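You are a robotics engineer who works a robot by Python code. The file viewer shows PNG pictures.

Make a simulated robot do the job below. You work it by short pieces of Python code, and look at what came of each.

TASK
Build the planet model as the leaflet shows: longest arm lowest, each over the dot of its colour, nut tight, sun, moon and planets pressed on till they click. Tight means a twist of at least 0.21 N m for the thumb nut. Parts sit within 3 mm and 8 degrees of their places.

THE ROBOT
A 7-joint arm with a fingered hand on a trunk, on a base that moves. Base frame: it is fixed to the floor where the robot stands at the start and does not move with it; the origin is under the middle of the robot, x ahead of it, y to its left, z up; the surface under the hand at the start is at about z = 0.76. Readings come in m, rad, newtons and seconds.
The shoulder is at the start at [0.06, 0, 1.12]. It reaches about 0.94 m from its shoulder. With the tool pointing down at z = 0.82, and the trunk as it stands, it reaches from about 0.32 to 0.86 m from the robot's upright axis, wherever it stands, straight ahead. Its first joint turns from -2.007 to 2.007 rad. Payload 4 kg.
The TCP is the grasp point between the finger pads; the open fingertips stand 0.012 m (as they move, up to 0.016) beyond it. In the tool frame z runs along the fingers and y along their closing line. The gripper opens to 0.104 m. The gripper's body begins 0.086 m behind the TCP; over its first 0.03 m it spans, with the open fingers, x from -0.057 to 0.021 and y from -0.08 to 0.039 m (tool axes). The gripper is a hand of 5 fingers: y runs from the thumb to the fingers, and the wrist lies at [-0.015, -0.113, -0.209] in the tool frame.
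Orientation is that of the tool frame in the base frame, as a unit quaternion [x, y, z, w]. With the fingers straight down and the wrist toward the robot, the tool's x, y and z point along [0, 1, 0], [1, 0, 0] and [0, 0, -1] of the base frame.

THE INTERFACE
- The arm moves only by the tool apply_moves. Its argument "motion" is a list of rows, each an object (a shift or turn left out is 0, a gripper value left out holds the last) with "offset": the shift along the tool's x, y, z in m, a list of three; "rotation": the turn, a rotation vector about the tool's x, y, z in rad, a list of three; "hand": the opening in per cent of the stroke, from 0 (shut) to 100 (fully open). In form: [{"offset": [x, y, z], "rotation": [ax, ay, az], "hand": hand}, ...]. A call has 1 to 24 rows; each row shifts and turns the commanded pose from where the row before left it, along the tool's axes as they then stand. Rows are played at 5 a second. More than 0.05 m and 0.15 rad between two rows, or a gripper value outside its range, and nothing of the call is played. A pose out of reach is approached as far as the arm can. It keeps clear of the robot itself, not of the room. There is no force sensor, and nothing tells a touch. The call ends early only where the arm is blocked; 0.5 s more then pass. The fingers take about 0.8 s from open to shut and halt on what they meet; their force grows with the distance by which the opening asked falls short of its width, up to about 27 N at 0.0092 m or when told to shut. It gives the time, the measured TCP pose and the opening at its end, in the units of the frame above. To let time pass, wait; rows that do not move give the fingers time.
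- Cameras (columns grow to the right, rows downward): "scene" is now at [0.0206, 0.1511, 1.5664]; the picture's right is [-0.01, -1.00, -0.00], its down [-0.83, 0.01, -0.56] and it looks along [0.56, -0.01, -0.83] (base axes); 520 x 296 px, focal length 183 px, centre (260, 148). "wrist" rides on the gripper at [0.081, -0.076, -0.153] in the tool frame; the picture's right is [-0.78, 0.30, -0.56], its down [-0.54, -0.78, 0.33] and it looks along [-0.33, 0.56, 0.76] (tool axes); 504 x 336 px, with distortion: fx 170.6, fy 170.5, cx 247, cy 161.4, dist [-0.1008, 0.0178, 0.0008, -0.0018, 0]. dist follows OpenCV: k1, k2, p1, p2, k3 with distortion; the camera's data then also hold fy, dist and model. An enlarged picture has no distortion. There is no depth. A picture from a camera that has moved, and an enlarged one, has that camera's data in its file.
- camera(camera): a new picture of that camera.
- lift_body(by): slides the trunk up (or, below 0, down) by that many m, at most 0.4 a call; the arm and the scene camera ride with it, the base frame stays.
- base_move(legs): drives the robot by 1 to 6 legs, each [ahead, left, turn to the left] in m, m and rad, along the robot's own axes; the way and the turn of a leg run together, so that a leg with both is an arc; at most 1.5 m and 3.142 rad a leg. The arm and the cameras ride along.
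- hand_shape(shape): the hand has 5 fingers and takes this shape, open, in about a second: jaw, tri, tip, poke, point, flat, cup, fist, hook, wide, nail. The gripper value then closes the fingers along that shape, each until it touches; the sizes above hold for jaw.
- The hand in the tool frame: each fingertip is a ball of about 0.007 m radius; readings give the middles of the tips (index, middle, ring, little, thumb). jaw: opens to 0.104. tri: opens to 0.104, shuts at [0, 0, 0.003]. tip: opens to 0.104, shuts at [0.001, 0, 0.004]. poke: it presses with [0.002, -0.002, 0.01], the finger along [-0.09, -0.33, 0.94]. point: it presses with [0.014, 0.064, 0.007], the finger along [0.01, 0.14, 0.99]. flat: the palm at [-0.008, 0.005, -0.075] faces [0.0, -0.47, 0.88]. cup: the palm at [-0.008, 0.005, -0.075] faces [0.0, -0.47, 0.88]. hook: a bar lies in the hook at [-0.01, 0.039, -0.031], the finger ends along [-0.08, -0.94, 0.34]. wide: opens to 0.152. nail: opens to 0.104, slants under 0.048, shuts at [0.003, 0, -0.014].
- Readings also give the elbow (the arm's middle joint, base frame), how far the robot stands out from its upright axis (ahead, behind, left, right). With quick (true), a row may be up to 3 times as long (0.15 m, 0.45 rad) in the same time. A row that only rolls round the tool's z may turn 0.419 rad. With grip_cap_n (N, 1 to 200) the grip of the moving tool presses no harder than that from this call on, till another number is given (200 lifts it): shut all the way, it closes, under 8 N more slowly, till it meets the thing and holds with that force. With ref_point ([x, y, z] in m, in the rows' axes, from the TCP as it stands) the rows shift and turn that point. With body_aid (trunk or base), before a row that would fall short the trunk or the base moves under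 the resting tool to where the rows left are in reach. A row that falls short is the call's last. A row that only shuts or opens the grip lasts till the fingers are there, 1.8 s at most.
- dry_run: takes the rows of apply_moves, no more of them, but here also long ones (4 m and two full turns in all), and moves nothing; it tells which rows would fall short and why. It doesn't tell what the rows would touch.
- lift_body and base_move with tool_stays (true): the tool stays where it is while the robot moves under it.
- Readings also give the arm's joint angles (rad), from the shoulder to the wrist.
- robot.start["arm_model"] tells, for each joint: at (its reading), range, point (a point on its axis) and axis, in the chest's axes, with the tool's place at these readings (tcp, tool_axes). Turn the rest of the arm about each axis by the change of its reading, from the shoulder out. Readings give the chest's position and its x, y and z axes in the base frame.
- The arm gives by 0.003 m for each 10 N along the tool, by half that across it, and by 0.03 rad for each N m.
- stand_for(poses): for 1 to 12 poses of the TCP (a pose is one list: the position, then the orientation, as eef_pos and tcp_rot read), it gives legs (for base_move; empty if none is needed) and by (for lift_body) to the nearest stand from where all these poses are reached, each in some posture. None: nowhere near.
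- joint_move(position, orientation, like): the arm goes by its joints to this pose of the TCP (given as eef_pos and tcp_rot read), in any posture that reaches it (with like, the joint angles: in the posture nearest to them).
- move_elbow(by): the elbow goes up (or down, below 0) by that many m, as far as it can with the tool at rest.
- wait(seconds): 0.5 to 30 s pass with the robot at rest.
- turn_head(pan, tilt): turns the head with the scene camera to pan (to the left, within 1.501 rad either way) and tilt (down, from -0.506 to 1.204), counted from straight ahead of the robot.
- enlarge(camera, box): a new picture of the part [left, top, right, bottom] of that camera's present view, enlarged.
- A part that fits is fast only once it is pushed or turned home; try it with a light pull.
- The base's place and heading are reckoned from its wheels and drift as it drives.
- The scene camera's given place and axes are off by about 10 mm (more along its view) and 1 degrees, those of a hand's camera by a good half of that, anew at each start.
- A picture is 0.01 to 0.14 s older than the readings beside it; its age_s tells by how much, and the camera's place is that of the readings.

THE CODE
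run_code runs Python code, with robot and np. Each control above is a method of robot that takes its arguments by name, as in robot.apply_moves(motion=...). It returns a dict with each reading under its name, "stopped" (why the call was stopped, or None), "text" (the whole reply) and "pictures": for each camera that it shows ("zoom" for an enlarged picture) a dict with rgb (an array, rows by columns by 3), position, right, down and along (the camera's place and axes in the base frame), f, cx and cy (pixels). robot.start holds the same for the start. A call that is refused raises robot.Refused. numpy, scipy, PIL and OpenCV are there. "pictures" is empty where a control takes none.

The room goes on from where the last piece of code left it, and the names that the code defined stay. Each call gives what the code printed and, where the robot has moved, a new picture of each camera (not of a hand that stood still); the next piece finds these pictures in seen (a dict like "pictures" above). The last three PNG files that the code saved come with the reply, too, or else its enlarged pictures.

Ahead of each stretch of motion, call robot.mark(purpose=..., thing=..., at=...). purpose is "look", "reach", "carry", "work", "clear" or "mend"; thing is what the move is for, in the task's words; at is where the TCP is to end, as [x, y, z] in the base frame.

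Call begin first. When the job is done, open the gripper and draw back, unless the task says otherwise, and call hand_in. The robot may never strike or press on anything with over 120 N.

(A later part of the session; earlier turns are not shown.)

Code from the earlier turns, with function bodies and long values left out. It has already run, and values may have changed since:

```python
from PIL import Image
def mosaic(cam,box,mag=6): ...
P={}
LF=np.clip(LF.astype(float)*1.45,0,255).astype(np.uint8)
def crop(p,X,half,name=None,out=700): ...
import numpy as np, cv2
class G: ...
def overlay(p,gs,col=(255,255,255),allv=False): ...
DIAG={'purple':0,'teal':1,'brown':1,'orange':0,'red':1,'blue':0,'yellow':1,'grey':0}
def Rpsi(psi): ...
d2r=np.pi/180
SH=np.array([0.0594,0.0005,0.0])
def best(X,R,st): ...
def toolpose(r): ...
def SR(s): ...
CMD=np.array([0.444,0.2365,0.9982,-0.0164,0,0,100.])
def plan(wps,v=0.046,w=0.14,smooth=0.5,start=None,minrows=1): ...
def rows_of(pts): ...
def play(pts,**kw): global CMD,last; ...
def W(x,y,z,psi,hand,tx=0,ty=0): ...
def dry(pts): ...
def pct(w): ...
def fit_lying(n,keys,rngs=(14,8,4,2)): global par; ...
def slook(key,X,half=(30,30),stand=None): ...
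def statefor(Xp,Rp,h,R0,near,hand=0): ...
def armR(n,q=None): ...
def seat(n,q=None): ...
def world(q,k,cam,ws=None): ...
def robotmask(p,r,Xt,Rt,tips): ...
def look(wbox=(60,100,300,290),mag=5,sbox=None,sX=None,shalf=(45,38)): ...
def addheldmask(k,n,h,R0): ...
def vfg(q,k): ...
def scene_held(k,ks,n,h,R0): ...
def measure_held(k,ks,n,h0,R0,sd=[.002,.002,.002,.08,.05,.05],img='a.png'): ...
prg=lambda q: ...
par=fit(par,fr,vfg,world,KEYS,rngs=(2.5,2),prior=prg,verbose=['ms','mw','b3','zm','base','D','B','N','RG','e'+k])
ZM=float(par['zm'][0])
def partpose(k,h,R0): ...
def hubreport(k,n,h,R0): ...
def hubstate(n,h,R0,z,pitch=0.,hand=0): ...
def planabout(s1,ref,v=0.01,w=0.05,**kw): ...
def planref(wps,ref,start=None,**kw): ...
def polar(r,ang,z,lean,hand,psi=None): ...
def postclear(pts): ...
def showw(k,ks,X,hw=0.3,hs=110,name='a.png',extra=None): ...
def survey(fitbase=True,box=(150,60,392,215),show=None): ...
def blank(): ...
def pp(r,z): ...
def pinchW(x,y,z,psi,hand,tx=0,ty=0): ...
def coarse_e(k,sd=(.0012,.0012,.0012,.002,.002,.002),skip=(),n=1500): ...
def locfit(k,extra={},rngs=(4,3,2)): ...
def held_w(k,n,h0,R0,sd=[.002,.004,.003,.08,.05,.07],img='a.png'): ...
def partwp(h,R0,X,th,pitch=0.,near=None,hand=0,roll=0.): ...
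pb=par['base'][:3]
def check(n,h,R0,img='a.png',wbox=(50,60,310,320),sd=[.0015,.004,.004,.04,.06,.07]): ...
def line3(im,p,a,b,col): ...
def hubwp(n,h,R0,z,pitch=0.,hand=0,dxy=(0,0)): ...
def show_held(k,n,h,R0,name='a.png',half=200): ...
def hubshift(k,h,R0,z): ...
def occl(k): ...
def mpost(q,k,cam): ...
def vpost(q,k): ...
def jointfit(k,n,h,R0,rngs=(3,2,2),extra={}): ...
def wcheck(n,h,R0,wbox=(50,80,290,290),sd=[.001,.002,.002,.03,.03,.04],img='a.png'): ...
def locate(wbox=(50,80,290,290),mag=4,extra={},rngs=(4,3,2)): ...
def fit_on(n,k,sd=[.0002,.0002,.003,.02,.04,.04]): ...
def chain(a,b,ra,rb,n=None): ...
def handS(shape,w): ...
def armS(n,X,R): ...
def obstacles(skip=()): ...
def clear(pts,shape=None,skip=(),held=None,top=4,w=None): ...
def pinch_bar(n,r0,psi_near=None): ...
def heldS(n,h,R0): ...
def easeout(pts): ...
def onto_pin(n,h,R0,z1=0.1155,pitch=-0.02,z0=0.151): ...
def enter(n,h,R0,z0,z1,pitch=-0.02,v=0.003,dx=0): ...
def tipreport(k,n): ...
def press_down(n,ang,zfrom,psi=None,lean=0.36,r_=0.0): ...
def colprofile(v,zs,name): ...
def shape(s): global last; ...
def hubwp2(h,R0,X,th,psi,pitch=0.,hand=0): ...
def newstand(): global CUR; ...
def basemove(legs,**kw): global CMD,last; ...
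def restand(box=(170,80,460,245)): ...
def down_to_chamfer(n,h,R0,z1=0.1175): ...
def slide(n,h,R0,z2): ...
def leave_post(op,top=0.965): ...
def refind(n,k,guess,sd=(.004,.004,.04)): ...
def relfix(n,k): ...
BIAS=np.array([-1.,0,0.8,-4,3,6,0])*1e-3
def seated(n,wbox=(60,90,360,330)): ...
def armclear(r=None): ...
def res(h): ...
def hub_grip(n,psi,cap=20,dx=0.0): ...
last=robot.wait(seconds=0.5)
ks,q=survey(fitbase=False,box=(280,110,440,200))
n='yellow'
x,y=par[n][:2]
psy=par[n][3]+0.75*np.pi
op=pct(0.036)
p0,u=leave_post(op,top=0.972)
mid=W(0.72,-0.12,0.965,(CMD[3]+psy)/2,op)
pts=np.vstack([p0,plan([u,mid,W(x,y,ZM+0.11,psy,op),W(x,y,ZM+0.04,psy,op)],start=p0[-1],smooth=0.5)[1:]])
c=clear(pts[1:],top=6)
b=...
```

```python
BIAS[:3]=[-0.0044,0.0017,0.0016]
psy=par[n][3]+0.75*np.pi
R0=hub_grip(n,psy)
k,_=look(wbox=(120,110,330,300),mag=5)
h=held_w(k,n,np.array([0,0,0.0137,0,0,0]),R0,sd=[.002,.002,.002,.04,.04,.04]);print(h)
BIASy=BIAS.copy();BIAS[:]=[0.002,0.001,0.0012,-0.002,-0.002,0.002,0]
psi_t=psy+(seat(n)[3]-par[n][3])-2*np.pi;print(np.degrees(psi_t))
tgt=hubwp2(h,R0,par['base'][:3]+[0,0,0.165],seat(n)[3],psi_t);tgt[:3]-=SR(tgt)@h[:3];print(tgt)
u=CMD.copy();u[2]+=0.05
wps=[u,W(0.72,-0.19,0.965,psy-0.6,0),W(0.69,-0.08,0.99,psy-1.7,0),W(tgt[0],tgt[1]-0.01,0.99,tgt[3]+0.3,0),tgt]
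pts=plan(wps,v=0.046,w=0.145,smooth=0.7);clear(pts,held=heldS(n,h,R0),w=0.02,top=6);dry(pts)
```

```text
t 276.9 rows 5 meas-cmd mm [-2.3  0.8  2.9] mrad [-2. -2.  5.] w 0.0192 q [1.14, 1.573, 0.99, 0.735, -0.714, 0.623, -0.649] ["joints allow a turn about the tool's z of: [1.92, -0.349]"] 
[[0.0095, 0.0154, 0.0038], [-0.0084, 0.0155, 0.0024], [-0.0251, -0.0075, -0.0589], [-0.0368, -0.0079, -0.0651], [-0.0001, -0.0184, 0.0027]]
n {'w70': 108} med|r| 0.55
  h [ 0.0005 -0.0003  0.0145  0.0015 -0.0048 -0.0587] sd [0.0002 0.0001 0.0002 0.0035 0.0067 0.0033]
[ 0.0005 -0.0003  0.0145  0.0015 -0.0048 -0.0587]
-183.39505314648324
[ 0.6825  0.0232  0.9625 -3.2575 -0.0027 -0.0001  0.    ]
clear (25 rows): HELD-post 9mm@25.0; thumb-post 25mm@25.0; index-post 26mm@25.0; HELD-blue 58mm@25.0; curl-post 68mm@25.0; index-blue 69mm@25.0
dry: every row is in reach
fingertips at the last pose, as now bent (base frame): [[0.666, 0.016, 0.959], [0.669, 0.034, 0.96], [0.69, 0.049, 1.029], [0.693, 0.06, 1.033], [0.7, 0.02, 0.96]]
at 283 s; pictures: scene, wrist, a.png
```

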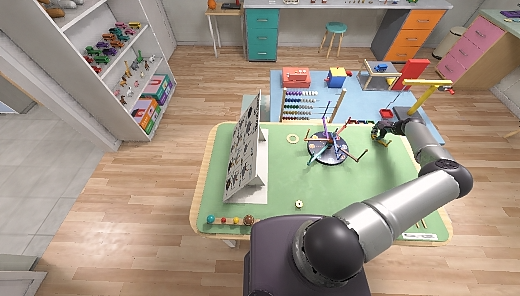

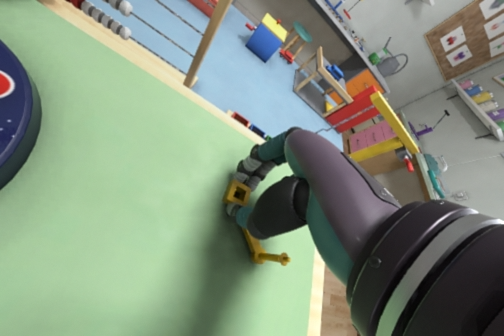

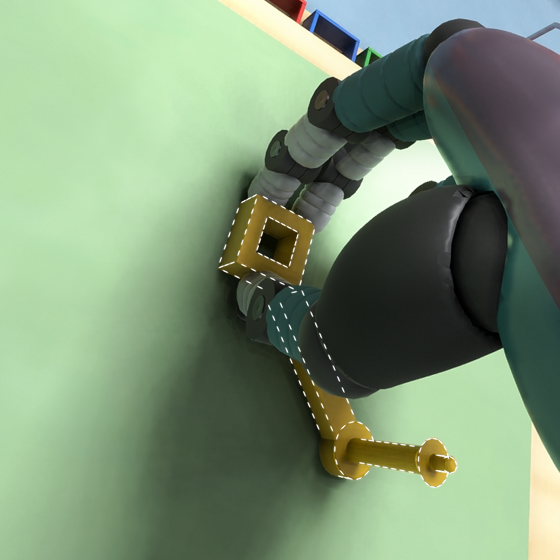

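```python
robot.mark(purpose='carry',thing='yellow arm',at=[float(pb[0]),float(pb[1]),float(seat(n)[2]+0.0137)])
play(pts);armclear()
k,h=wcheck(n,h,R0,wbox=(60,110,330,320))
```

```text
t 286.9 rows 13 meas-cmd mm [0.2 3.  2.3] mrad [-1.  4.  8.] w 0.0172 q [0.351, 0.737, -0.072, 1.386, -0.714, 0.951, 1.677] ["joints allow a turn about the tool's z of: [1.396, -3.316]"] 
t 289.8 rows 12 meas-cmd mm [2.  0.7 1.4] mrad [-3. -5.  9.] w 0.0172 q [0.258, 1.058, -0.141, 0.871, -0.042, 1.85, 2.883] ["joints allow a turn about the tool's z of: [0.349, -6.283]"] 
arm clear leaflet 191 mm swivel right -6 deg
n {'w71': 104} med|r| 0.38
  h [ 0.0006 -0.0007  0.0144  0.0191  0.0072 -0.0442] sd [0.0002 0.0001 0.0002 0.0033 0.0061 0.0031]
h [ 0.0006 -0.0007  0.0145  0.0197  0.0066 -0.0436]
BIAS mm [ 5.4 -1.5  1.7] mrad [-1.7 -3.3  9.8]
hub in arm axes: off mm [ 0.95 -4.5 ] over disk 165.5 (seat 90.9) roll,pitch(+=far end down),yaw mrad [-17.   3. -15.]
at 290 s; pictures: scene, wrist, a.png
```

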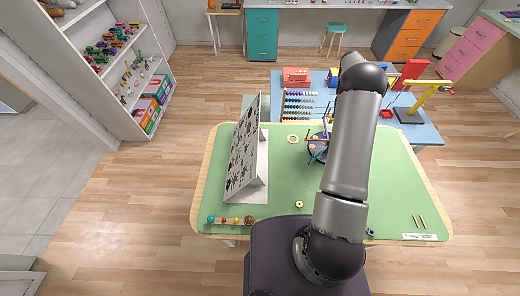

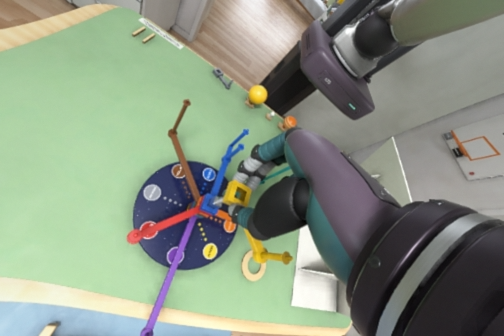

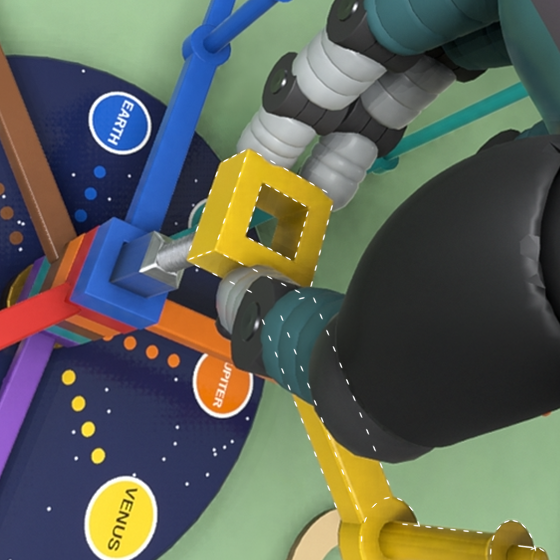

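```python
BIAS[:6]=[0.0045,-0.0014,0.0013,-0.002,-0.003,0.007]
onto_pin(n,h,R0,z1=0.1175,pitch=0,z0=0.152)
k,h=wcheck(n,h,R0,wbox=(60,110,330,320))
```

```text
t 292.2 rows 9 meas-cmd mm [-0.6  1.5 -2.2] mrad [-4.  1.  7.] w 0.017 q [0.257, 1.122, -0.141, 0.902, -0.03, 1.768, 2.875] ["joints allow a turn about the tool's z of: [0.349, -2.793]"] 
n {'w72': 100} med|r| 0.35
  h [ 0.0002 -0.0008  0.0145 -0.0156 -0.0162 -0.0148] sd [0.0002 0.0001 0.0002 0.0033 0.0061 0.003 ]
h [ 0.0002 -0.0008  0.0145 -0.0155 -0.0164 -0.0147]
BIAS mm [ 3.5 -0.6 -0.5] mrad [-2.7  0.9  9.4]
hub in arm axes: off mm [0.07 1.63] over disk 115.6 (seat 90.9) roll,pitch(+=far end down),yaw mrad [ 46.   7. -30.]
at 292 s; pictures: scene, wrist, a.png
```

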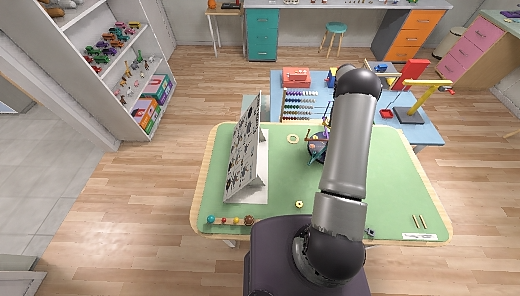

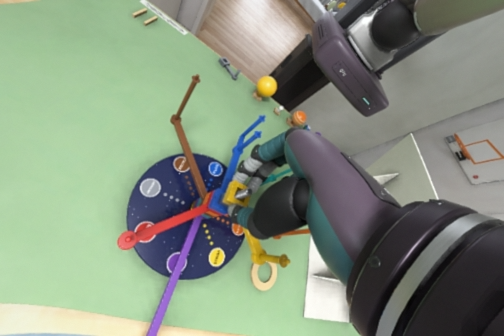

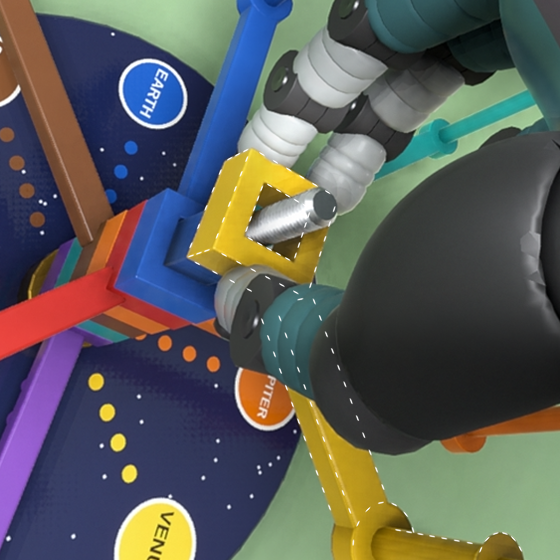

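```python
BIAS[:6]=[0.0038,-0.0008,0.0003,-0.0025,0.0,0.009]
b0=BIAS.copy()
ok=slide(n,h,R0,seat(n)[2]-par['base'][2]-0.002)
if ok: k=seated(n)
```

```text
t 293.7 rows 5 meas-cmd mm [-0.6  2.6  0.7] mrad [-4. -2.  6.] w 0.0171 q [0.239, 1.098, -0.15, 0.965, -0.045, 1.684, 2.871] ["joints allow a turn about the tool's z of: [0.524, -2.443]"] 
clear (3 rows): thumb-blue 1mm@3.0; index-blue 3mm@3.0; thumb-red 11mm@3.0; index-red 13mm@3.0
t 295.1 rows 3 meas-cmd mm [0.7 0.9 1.8] mrad [-4. -2.  6.] w 0.0171 q [0.239, 1.127, -0.152, 0.962, -0.04, 1.658, 2.875] ["joints allow a turn about the tool's z of: [0.524, -2.269]"] 
BIAS mm [ 3.8 -1.   1.6] mrad [-4.  -0.2  6.6]
bias change [ 0.  -0.2  1.3 -1.5 -0.2 -2.4  0. ]
yellow off seat mm [ 0.   0.2 -0.6] yaw,roll,pitch mrad [45. -7. -6.]
at 298 s; pictures: scene, wrist, a.png
```

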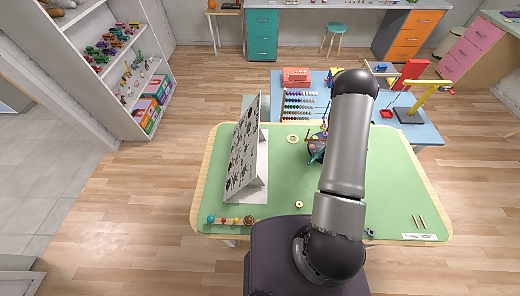

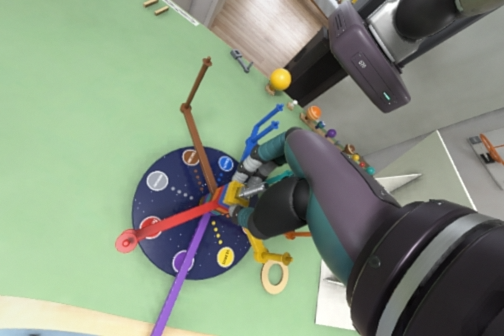

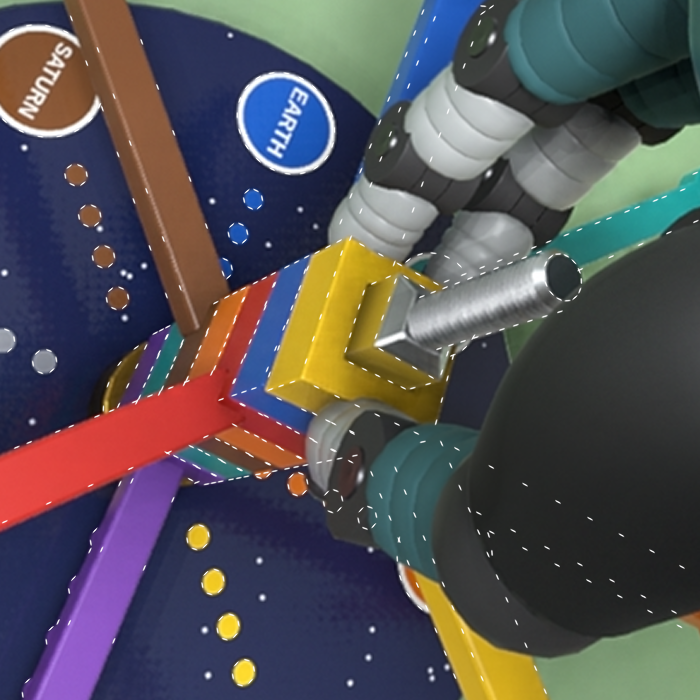

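```python
k2,_=look(wbox=(200,30,290,100),mag=6);par['e'+k2]=par['e'+k].copy()
v=vfg(par,k2);Image.fromarray(overlay(v,world(par,k2,v['position']))).resize((1100,int(1100*v['rgb'].shape[0]/v['rgb'].shape[1]))).save('a.png')
n='grey';print(par[n],DIAG[n],par['LH'+n]);x,y=par[n][:2];psg=par[n][3]+0.5*np.pi-2*np.pi;print(np.degrees(psg))
op=pct(0.036)
p0,u=leave_post(op,top=0.975)
pts=np.vstack([p0,plan([u,W(0.52,-0.07,0.975,-3.3,op),W(0.36,-0.08,0.93,-3.55,op),W(x,y,ZM+0.09,psg,op),W(x,y,ZM+0.045,psg,op)],start=p0[-1],smooth=0.6)[1:]])
clear(pts[1:],top=7);dry(pts)
```

```text
[ 0.2785 -0.0513  0.7666  1.0425  0.      0.    ] 0 [0.0523 0.0286]
-210.26707791811725
clear (15 rows): thumb-yellow 2mm@0.0; index-yellow 6mm@0.0; index-blue 6mm@0.0; thumb-blue 7mm@0.0; thumb-post 8mm@0.3; index-post 12mm@0.0; curl-post 15mm@0.0
dry: every row is in reach
fingertips at the last pose, as now bent (base frame): [[0.257, -0.049, 0.809], [0.266, -0.032, 0.81], [0.29, -0.029, 0.879], [0.297, -0.02, 0.883], [0.291, -0.057, 0.81]]
at 298 s; pictures: scene, wrist, a.png
```

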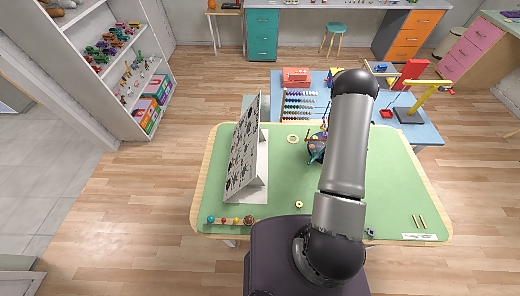

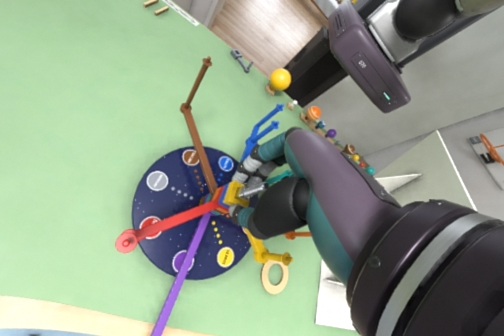

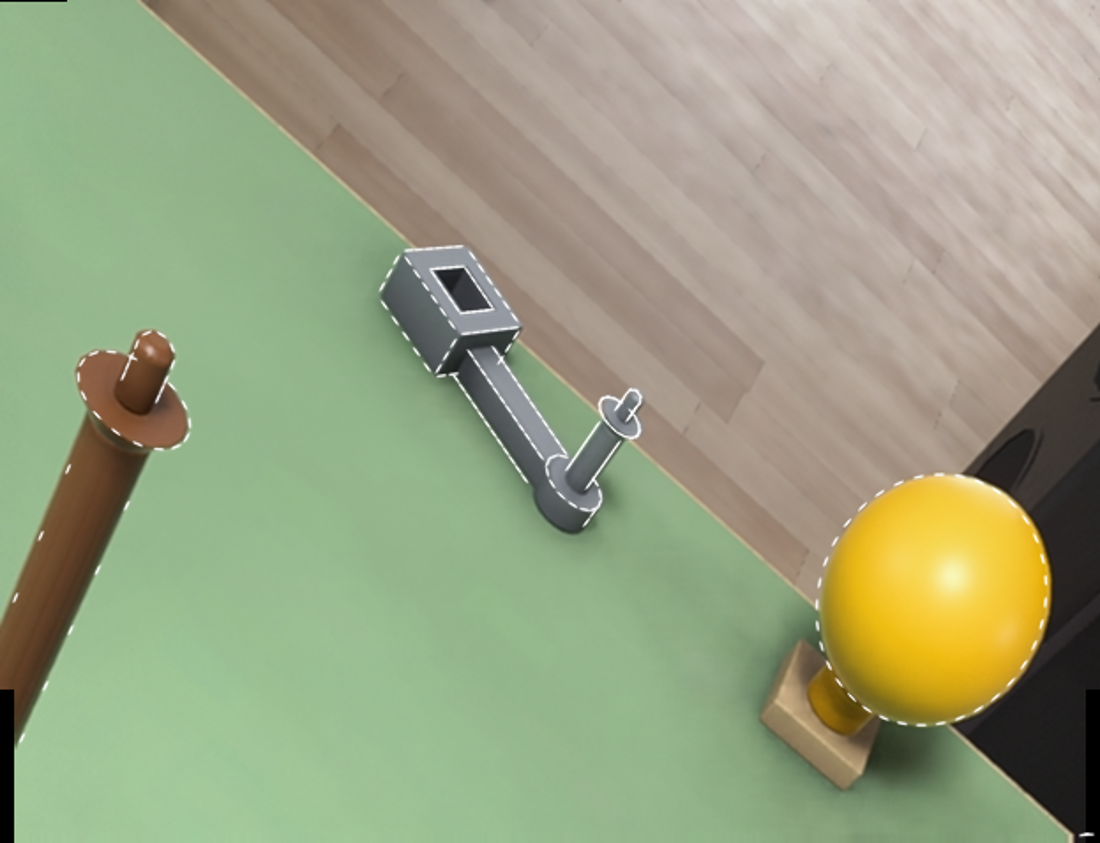

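```python
robot.mark(purpose='reach',thing='grey arm',at=[float(x),float(y),ZM+0.0137])
play(pts);armclear()
k,_=look(wbox=(120,110,330,300),mag=5)
b=par[n].copy()
refind(n,k,(b[0],b[1],b[3]));relfix(n,k);print(par[n],par[n]-b)
showw(k,None,par[n][:3]+[0,0,0.01],hw=0.45)
```

```text
t 302.0 rows 16 meas-cmd mm [-0.6 -2.4  3.1] mrad [-1. -0.  2.] w 0.0377 q [0.757, 0.876, -0.349, 1.977, -0.063, 0.883, 2.648] ["joints allow a turn about the tool's z of: [1.92, -1.745]"] 
arm clear brown 174 mm swivel right -16 deg
n {'w75': 58} med|r| 0.22
  grey [ 0.2778 -0.0473  0.7661  1.0426  0.      0.    ] sd [0.0001 0.0001 0.0061]
BIAS mm [-0.7 -0.7  2.5] mrad [-3.7  0.7  4.5]
[ 0.2778 -0.0471  0.7661  1.0427  0.      0.    ] [-0.0007  0.0042 -0.0005  0.0001  0.      0.    ]
at 302 s; pictures: scene, wrist, a.png
```

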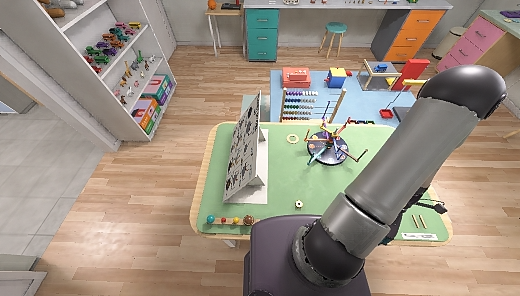

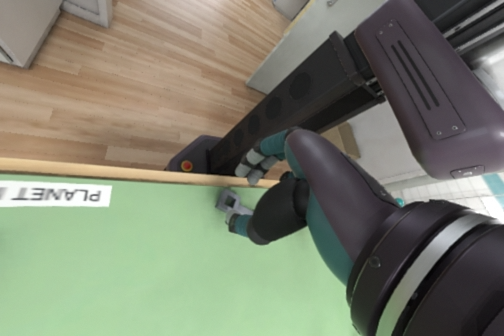

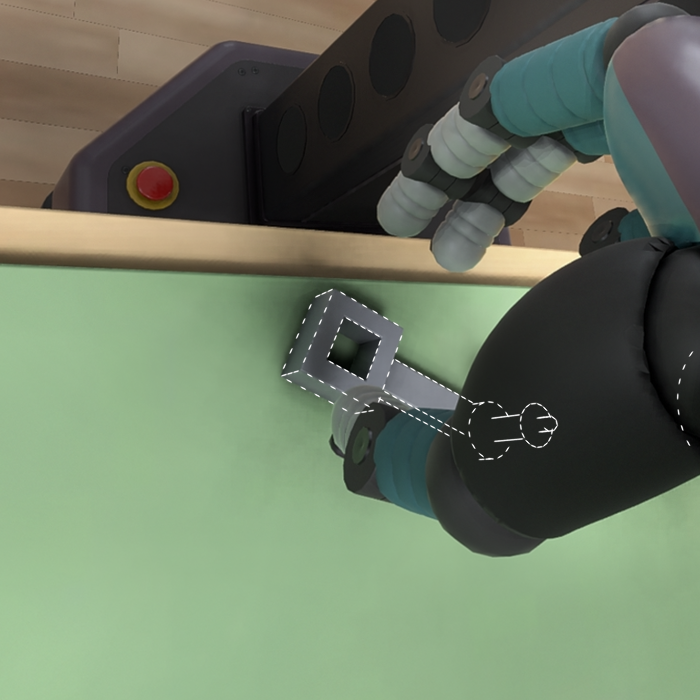

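```python
BIAS[:3]=[-0.0007,0.0003,0.0016]
psg=par[n][3]+0.5*np.pi-2*np.pi
R0=hub_grip(n,psg)
k,_=look(wbox=(120,110,330,300),mag=5)
h=held_w(k,n,np.array([0,0,0.0137,0,0,0]),R0,sd=[.002,.002,.002,.04,.04,.04]);print(h)
BIAS[:]=[0.001,0.002,0.0012,-0.002,-0.002,0.004,0]
psi_t=psg+(seat(n)[3]-par[n][3]);print(np.degrees(psi_t))
tgt=hubwp2(h,R0,par['base'][:3]+[0,0,0.165],seat(n)[3],psi_t);tgt[:3]-=SR(tgt)@h[:3];print(tgt)
u=CMD.copy();u[2]+=0.04
wps=[u,W(0.38,-0.09,0.93,psg+0.6,0),W(0.53,-0.06,0.985,psg+1.8,0),W(tgt[0]-0.02,tgt[1]-0.01,0.99,tgt[3]-0.3,0),tgt]
pts=plan(wps,v=0.046,w=0.145,smooth=0.7);clear(pts,held=heldS(n,h,R0),w=0.02,top=6);dry(pts)
```

```text
t 304.5 rows 5 meas-cmd mm [-0.6  2.   3.4] mrad [-4.  0.  9.] w 0.0197 q [0.754, 0.974, -0.325, 1.951, -0.044, 0.824, 2.676] ["joints allow a turn about the tool's z of: [1.92, -1.745]"] 
[[0.0081, 0.0169, 0.0044], [-0.0083, 0.0159, 0.0041], [-0.0245, -0.0073, -0.0595], [-0.036, -0.0079, -0.0651], [0.0005, -0.016, 0.0025]]
n {'w76': 39} med|r| 0.47
  h [-0.0003  0.0016  0.0152 -0.0131 -0.0141  0.0123] sd [0.0007 0.0008 0.0012 0.0253 0.019  0.0147]
[-0.0003  0.0016  0.0152 -0.0131 -0.0141  0.0123]
-3.395053146483218
[ 0.6822  0.0218  0.9633 -0.0449  0.0168  0.0083  0.    ]
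clear (28 rows): HELD-post 9mm@28.0; index-post 25mm@28.0; thumb-post 27mm@28.0; curl-sun 42mm@0.0; HELD-sun 46mm@1.7; HELD-yellow 46mm@28.0
dry: every row is in reach
fingertips at the last pose, as now bent (base frame): [[0.699, 0.031, 0.959], [0.698, 0.012, 0.959], [0.678, -0.003, 1.029], [0.675, -0.015, 1.033], [0.665, 0.023, 0.962]]
at 310 s; pictures: scene, wrist, a.png
```

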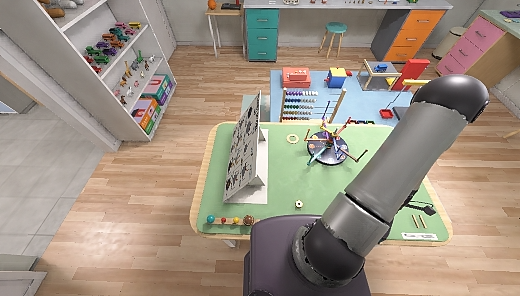

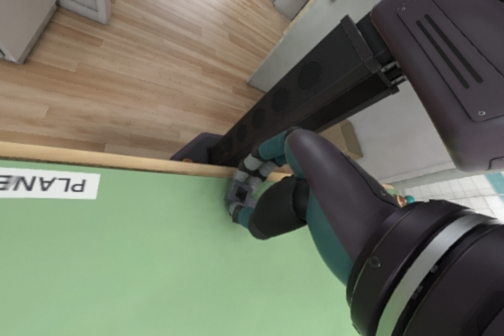

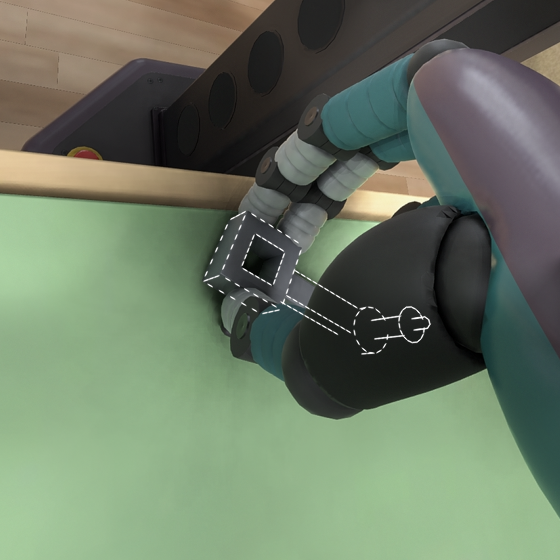

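```python
robot.mark(purpose='carry',thing='grey arm',at=[float(pb[0]),float(pb[1]),float(seat(n)[2]+0.0137)])
r=play(pts[:5]);print(r['fingertips'])
assert 0.014<r['gripper_width']<0.023
play(pts[4:]);armclear()
k,h=wcheck(n,h,R0,wbox=(60,110,330,320))
```

```text
t 312.1 rows 4 meas-cmd mm [-3.   2.6  5.5] mrad [-3.  3. 10.] w 0.0185 q [0.599, 0.698, -0.346, 1.941, -0.236, 1.044, 2.567] ["joints allow a turn about the tool's z of: [1.92, -1.222]"] 
[[0.0092, 0.016, 0.0041], [-0.0098, 0.016, 0.0039], [-0.025, -0.0038, -0.0663], [-0.037, -0.0056, -0.07], [-0.0009, -0.0162, 0.0023]]
t 317.6 rows 24 meas-cmd mm [-0.6 -1.   1. ] mrad [-5. -4.  1.] w 0.0172 q [1.204, 0.749, 0.908, 1.806, -0.794, 0.319, 0.124] ["joints allow a turn about the tool's z of: [3.491, -2.967]"] 
arm clear blue 205 mm swivel right 33 deg
n {'w77': 41} med|r| 0.62
  h [ 0.0004 -0.0008  0.0135  0.0139 -0.0113  0.0309] sd [0.0007 0.0006 0.0012 0.0197 0.0189 0.0113]
h [ 0.0007 -0.0011  0.013   0.0135 -0.0083  0.0323]
BIAS mm [1.1 0.5 1.6] mrad [-4.5 -4.9  3.4]
hub in arm axes: off mm [ 0.59 -2.49] over disk 167.6 (seat 104.0) roll,pitch(+=far end down),yaw mrad [-26.   3. -22.]
at 318 s; pictures: scene, wrist, a.png
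```

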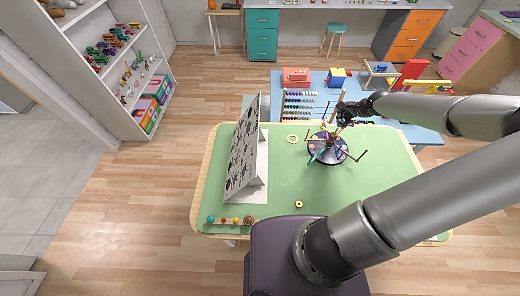

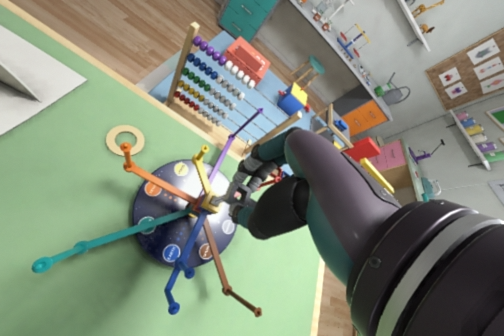

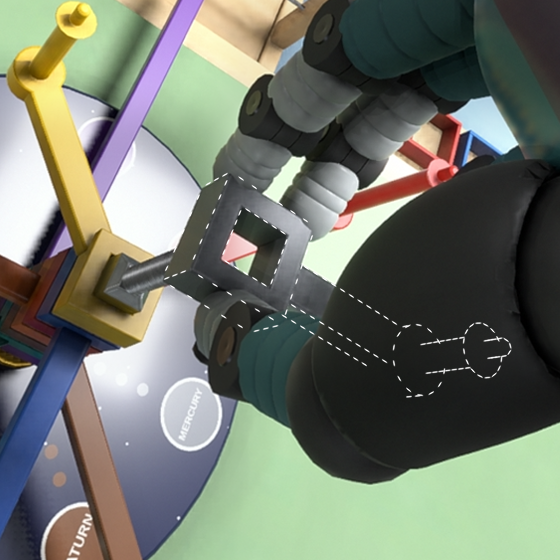

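```python
BIAS[:6]=[0.0010,0.0012,0.0014,-0.004,-0.004,0.004]
h=np.array([0.0004,-0.0006,0.0136,0.008,-0.008,0.026])
tt=planref([hubwp(n,h,R0,0.152),hubwp(n,h,R0,0.102)],h[:3]);clear(tt,skip=('post',),held=heldS(n,h,R0),w=0.02,top=7)
onto_pin(n,h,R0,z1=0.118,pitch=0,z0=0.152)
k,h=wcheck(n,h,R0,wbox=(60,110,330,320))
```

```text
clear (3 rows): HELD-yellow -17mm@3.0; HELD-blue -5mm@3.0; thumb-yellow 0mm@3.0; index-yellow 2mm@3.0; HELD-red 8mm@3.0; thumb-blue 10mm@3.0; index-blue 12mm@3.0
t 320.1 rows 10 meas-cmd mm [-1.3  1.4 -0.2] mrad [-5.  5.  9.] w 0.0186 q [1.1, 0.806, 0.749, 1.82, -0.852, 0.169, 0.161] ["joints allow a turn about the tool's z of: [3.665, -3.142]"] 
n {'w78': 41} med|r| 0.30
  h [ 0.     -0.0008  0.014   0.0122  0.0074  0.0403] sd [0.0006 0.0006 0.0011 0.0194 0.0158 0.0122]
h [ 0.     -0.0008  0.014   0.0124  0.0069  0.041 ]
BIAS mm [0.9 1.9 0.7] mrad [-4.5  0.8  7.8]
hub in arm axes: off mm [-0.32 -0.43] over disk 116.9 (seat 104.0) roll,pitch(+=far end down),yaw mrad [ -9.  19. -15.]
at 320 s; pictures: scene, wrist, a.png
```

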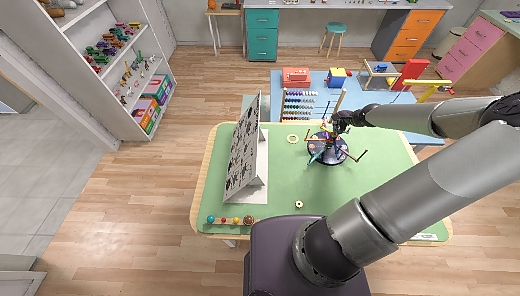

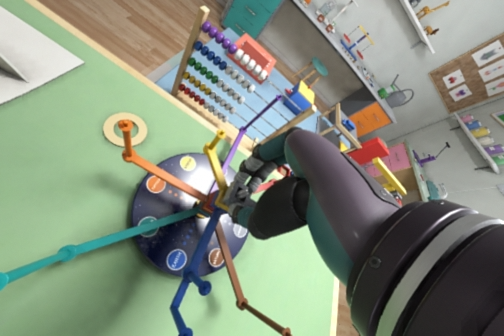

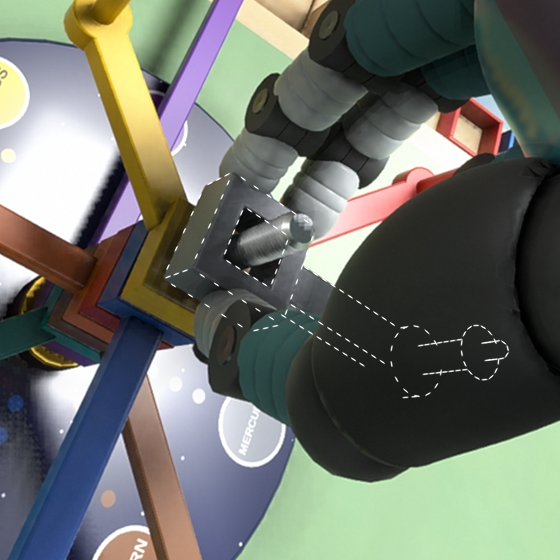

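```python
BIAS[:6]=[0.0009,0.0017,0.001,-0.0045,0.0,0.007]
b0=BIAS.copy()
pts=planref([hubwp(n,h,R0,0.1155),hubwp(n,h,R0,0.102)],h[:3],v=0.003,w=0.03,smooth=0)
play(pts)
k=seated(n)
```

```text
t 321.7 rows 6 meas-cmd mm [-0.1  0.4  1.5] mrad [2. 0. 4.] w 0.0153 q [1.047, 0.815, 0.675, 1.822, -0.876, 0.106, 0.168] ["joints allow a turn about the tool's z of: [3.84, -3.142]"] 
BIAS mm [0.5 1.2 1.8] mrad [-1.9 -4.   1.1]
bias change [-0.4 -0.5  0.8  2.6 -4.  -5.9  0. ]
grey off seat mm [-0.   0.   0.3] yaw,roll,pitch mrad [ 4. -1. 25.]
at 322 s; pictures: scene, wrist, a.png
```

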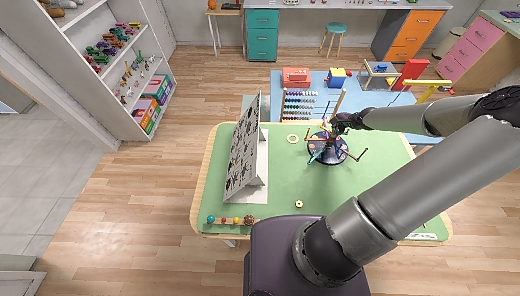

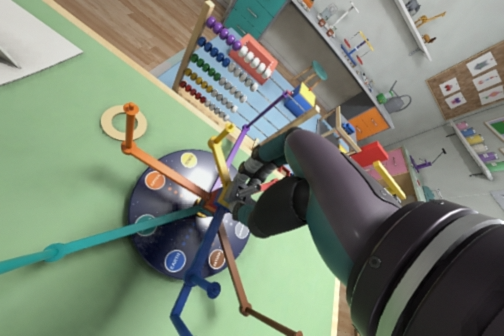

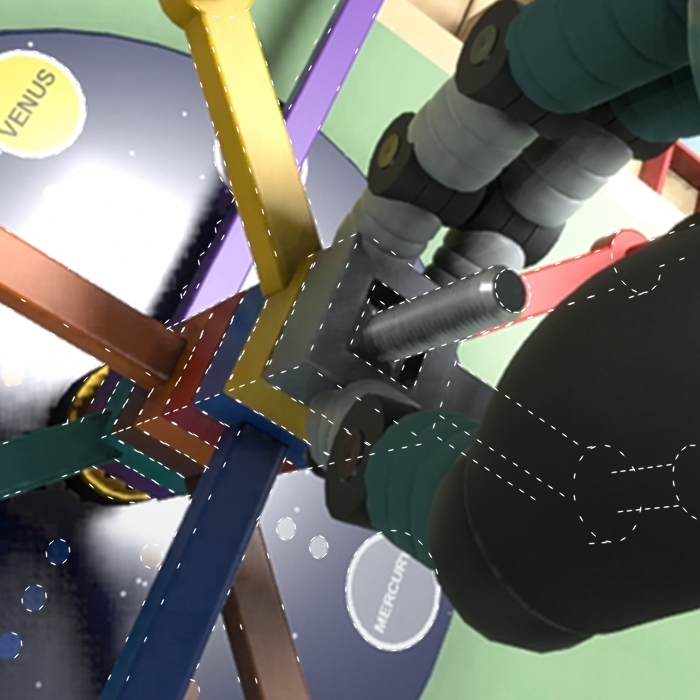

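```python
print([ (k_,P[k_]['rgb'].shape[:2]) for k_ in P if not (k_[0] in 'ws' and k_[1:].isdigit())])
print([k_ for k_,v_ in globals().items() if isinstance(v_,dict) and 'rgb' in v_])
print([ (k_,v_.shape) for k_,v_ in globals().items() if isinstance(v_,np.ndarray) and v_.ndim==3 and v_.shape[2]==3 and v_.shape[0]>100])
import glob;print(glob.glob('*.png')[:10],len(glob.glob('*.png')))
v=vfg(par,'w73') if 'w73' in P else None
q=crop(v,par['base'][:3]+[0,0,0.13],110,out=900);Image.fromarray(q['rgb']).save('a.png')
```

```text
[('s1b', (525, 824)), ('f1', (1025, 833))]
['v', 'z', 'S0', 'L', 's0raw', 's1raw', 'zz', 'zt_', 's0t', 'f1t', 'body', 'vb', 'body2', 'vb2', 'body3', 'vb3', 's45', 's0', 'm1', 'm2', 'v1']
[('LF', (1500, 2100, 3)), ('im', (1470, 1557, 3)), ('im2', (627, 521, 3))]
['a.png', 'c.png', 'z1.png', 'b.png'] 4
at 322 s; pictures: a.png
```

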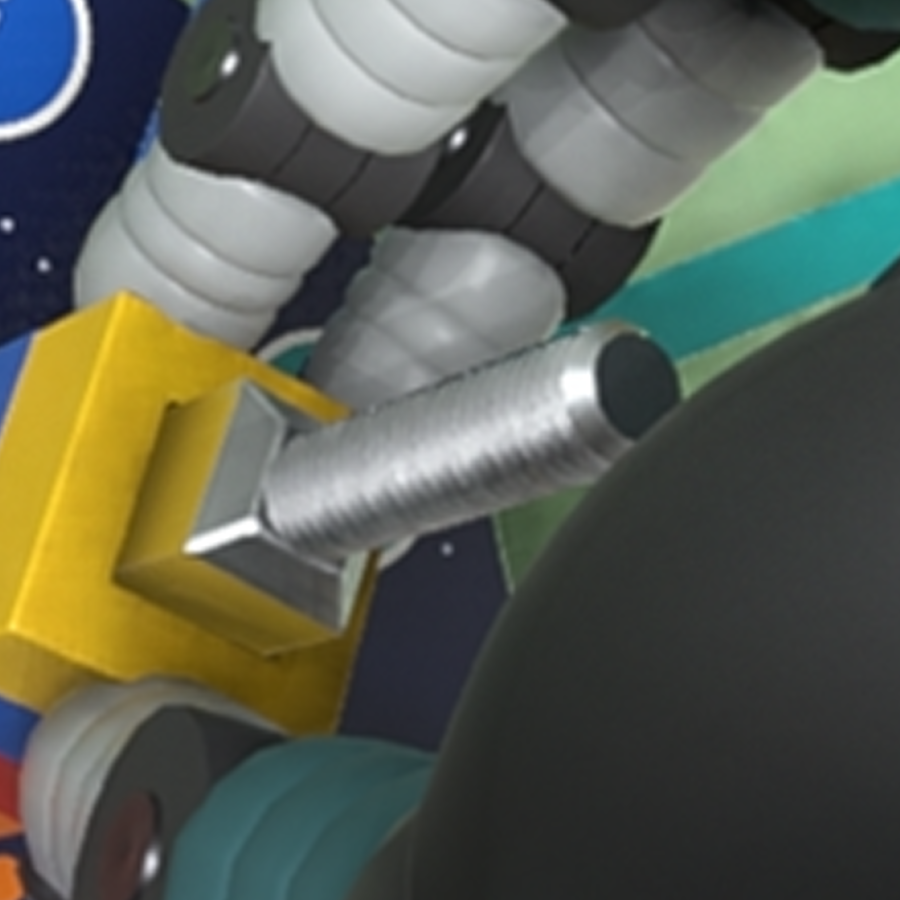

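```python
Image.fromarray(LF).save('a.png')
ks=mosaic('scene',(280,190,320,220),6);Image.fromarray(ks['rgb']).resize((1040,592),Image.BICUBIC).save('b.png')
print(par['N'],par['nut'],par['RG'])
```

```text
[0.0147 0.0121 0.0044] [0.397  0.2139 0.7666 0.     0.     0.    ] [0.0322 0.0044 0.0187]
at 322 s; pictures: b.png
```

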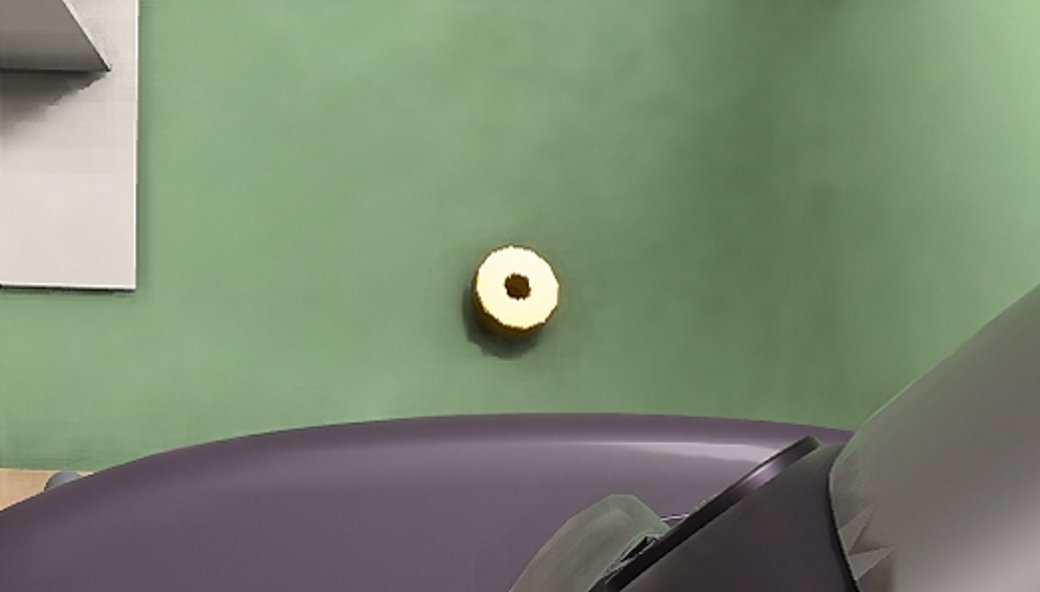

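```python
Image.fromarray(np.ascontiguousarray(LF).astype(np.uint8)).save('leaf.png')
```

```text
at 322 s; pictures: none, as the robot has not moved
```

```python
Image.fromarray(np.ascontiguousarray(LF).astype(np.uint8)).resize((1540,1100),Image.LANCZOS).save('a.png')
```

```text
at 322 s; pictures: a.png
```

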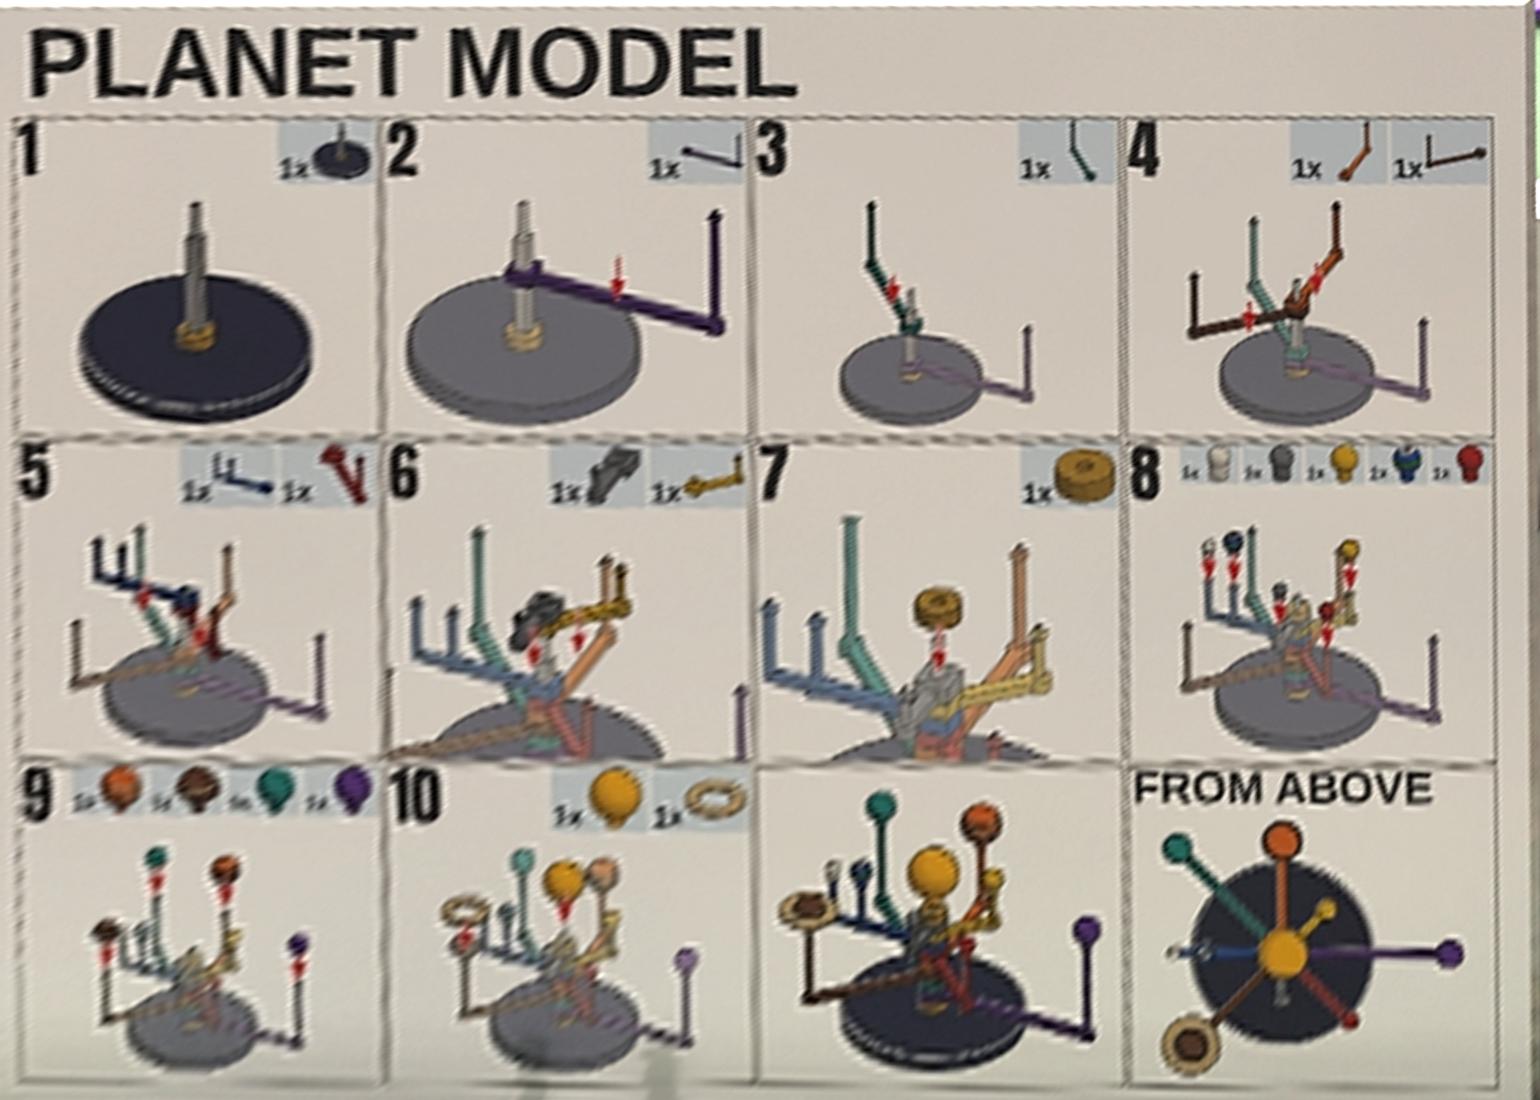

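```python
print(SH,last['chest position'],[ (j['range']) for j in robot.start['arm_model']['joints']] if isinstance(robot.start['arm_model'],dict) and 'joints' in robot.start['arm_model'] else robot.start['arm_model'])
st=(0.138,0.229,-0.016,last['chest position'][2])
X,R=toolpose(last);print(best(X,R,st),last['joint angles'])
xn,yn=par['nut'][:2]
for ps in range(-180,181,30): print(ps,'nut',best(np.array([xn,yn,ZM+0.0137]),Rpsi(ps*d2r),st),' post',best(pb+[0,0,0.13],Rpsi(ps*d2r),st))
```

```text
[0.0594 0.0005 0.    ] [0.1389, 0.2316, 1.1204] {'at': [1.65911, 0.62238, 1.19956, 2.05059, -0.57247, 0.33249, -0.20071], 'range': [[-1.95477, 1.95477], [-0.31416, 2.70526], [-2.56563, 2.56563], [0.03491, 2.6529], [-2.86234, 2.86234], [-2.00713, 2.00713], [-3.00197, 3.00197]], 'point': [[0.0594, 0.0005, -0.0999], [0.0593, 0.0005, 0.0001], [0.0539, -0.0604, 0.0855], [0.0412, -0.2026, 0.2846], [0.1335, -0.21, 0.2216], [0.3297, -0.2256, 0.0879], [0.3719, -0.2256, 0.032]], 'axis': [[0.0006, -0.0005, -1.0], [0.9961, -0.0881, 0.0007], [-0.0519, -0.5804, 0.8127], [0.4278, 0.7225, 0.5432], [0.8245, -0.0656, -0.5621], [0.1589, 0.9801, 0.1187], [0.6021, -0.0009, -0.7984]], 'slides': [False, False, False, False, False, False, False], 'tcp': [0.4433, -0.2108, -0.1213], 'tool_axes': [[-0.0003, 1.0, -0.0013], [1.0, 0.0003, 0.0004], [0.0004, -0.0013, -1.0]]}
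(0, array([ 0.52,  0.69, -0.  ,  1.82,  1.45,  0.31, -1.88]), np.float64(0.83), (-80, 80)) [1.047, 0.815, 0.675, 1.822, -0.876, 0.106, 0.168]
-180 nut (-40, array([-0.69,  1.13, -0.72,  2.13,  0.83,  1.01,  2.42]), np.float64(0.52), (-80, 80))  post (-20, array([ 0.13,  1.14, -0.39,  0.9 ,  0.1 ,  1.74,  2.71]), np.float64(0.27), (-80, 10))
-150 nut (-30, array([-0.75,  1.03, -0.56,  2.18,  0.47,  0.74,  2.4 ]), np.float64(0.47), (-80, 80))  post (-10, array([ 0.11,  1.02, -0.21,  1.12, -0.27,  1.49,  2.43]), np.float64(0.51), (-80, 60))
-120 nut (-20, array([-0.76,  0.96, -0.38,  2.28, -0.09,  0.49,  2.62]), np.float64(0.37), (-80, 80))  post (-30, array([-0.22,  0.98, -0.64,  1.38, -0.1 ,  1.09,  1.91]), np.float64(0.92), (-80, 70))
-90 nut (10, array([-0.3 ,  0.94,  0.18,  2.42, -1.45,  0.74, -2.77]), np.float64(0.23), (-80, 80))  post (-10, array([-0.01,  0.77, -0.25,  1.63, -0.69,  0.77,  1.9 ]), np.float64(1.03), (-80, 80))
-60 nut (0, array([-0.55,  1.01,  0.  ,  2.56, -2.07,  0.75, -2.49]), np.float64(0.09), (-80, 50))  post (0, array([ 0.25,  0.66, -0.  ,  1.81, -1.2 ,  0.47,  1.83]), np.float64(0.84), (-80, 80))
-30 nut (0, array([-0.32,  1.17,  0.  ,  2.67, -2.65,  1.21, -2.62]), np.float64(-0.02), None)  post (0, array([ 0.38,  0.63, -0.  ,  1.88, -1.58,  0.08,  1.68]), np.float64(0.78), (-80, 80))
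0 nut (0, array([ 0.32,  1.2 , -0.  ,  2.68,  2.94,  1.36,  2.92]), np.float64(-0.08), None)  post (0, array([ 0.52,  0.66,  0.  ,  1.81,  1.27,  0.32, -1.69]), np.float64(0.85), (-80, 80))
30 nut (0, array([ 0.64,  1.04, -0.  ,  2.59,  2.37,  0.93,  2.57]), np.float64(0.06), (-80, 80))  post (0, array([ 0.59,  0.75, -0.  ,  1.62,  0.97,  0.72, -1.87]), np.float64(1.03), (-80, 80))
60 nut (0, array([0.64, 0.93, 0.  , 2.45, 1.76, 0.65, 2.74]), np.float64(0.2), (-40, 80))  post (20, array([ 0.87,  0.93,  0.44,  1.37,  0.36,  0.97, -1.86]), np.float64(1.03), (-80, 80))
90 nut (30, array([ 1.08,  1.03,  0.54,  2.31,  0.07,  0.32, -2.34]), np.float64(0.34), (-80, 80))  post (20, array([ 0.76,  1.05,  0.41,  1.11,  0.21,  1.36, -2.15]), np.float64(0.65), (-70, 80))
120 nut (30, array([ 0.9 ,  1.03,  0.56,  2.2 , -0.25,  0.58, -2.31]), np.float64(0.45), (-80, 80))  post (0, array([ 0.47,  1.12, -0.  ,  0.9 ,  0.33,  1.69, -2.64]), np.float64(0.32), (-50, 80))
150 nut (30, array([ 0.71,  1.03,  0.57,  2.14, -0.45,  0.78, -2.42]), np.float64(0.52), (-80, 80))  post (30, array([ 0.59,  1.22,  0.56,  0.81, -0.35,  1.84, -2.81]), np.float64(0.17), (-50, 60))
180 nut (-40, array([-0.69,  1.13, -0.72,  2.13,  0.83,  1.01,  2.42]), np.float64(0.52), (-80, 80))  post (-20, array([ 0.13,  1.14, -0.39,  0.9 ,  0.1 ,  1.74,  2.71]), np.float64(0.27), (-80, 10))
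at 322 s; pictures: none, as the robot has not moved
```

```python
BIAS[:]=[0.001,0.0012,0.0012,-0.003,-0.002,0.004,0]
op=pct(0.042);psn=100*d2r
p0,u=leave_post(op,top=0.972)
pts=np.vstack([p0,plan([u,W(0.56,0.10,0.965,0.9,op),W(0.43,0.19,0.90,1.55,op),W(xn,yn,ZM+0.08,psn,op),W(xn,yn,ZM+0.04,psn,op)],start=p0[-1],smooth=0.6)[1:]])
clear(pts[1:],top=7)
seq=[pts[i] for i in (0,4,7,10,13,len(pts)-1)]+[W(xn,yn,ZM+0.0137,psn,0),W(xn+0.03,yn-0.02,0.93,psn,0),W(pb[0],pb[1],0.96,150*d2r,0)]+[W(pb[0],pb[1],0.93,a*d2r,0) for a in range(150,-211,-30)]
r=robot.dry_run(motion=rows_of(np.array(seq)));print(r['text'])
```

```text
clear (17 rows): thumb-grey 5mm@0.0; index-grey 8mm@0.0; curl-grey 8mm@0.0; index-yellow 9mm@0.0; thumb-yellow 9mm@0.0; thumb-post 12mm@0.0; index-post 15mm@0.0
every row is in reach
fingertips at the last pose, as now bent (base frame): [[0.668, 0.023, 0.926], [0.677, 0.037, 0.926], [0.699, 0.043, 0.995], [0.706, 0.051, 0.999], [0.696, 0.016, 0.927]]
at 322 s; pictures: scene, wrist
```

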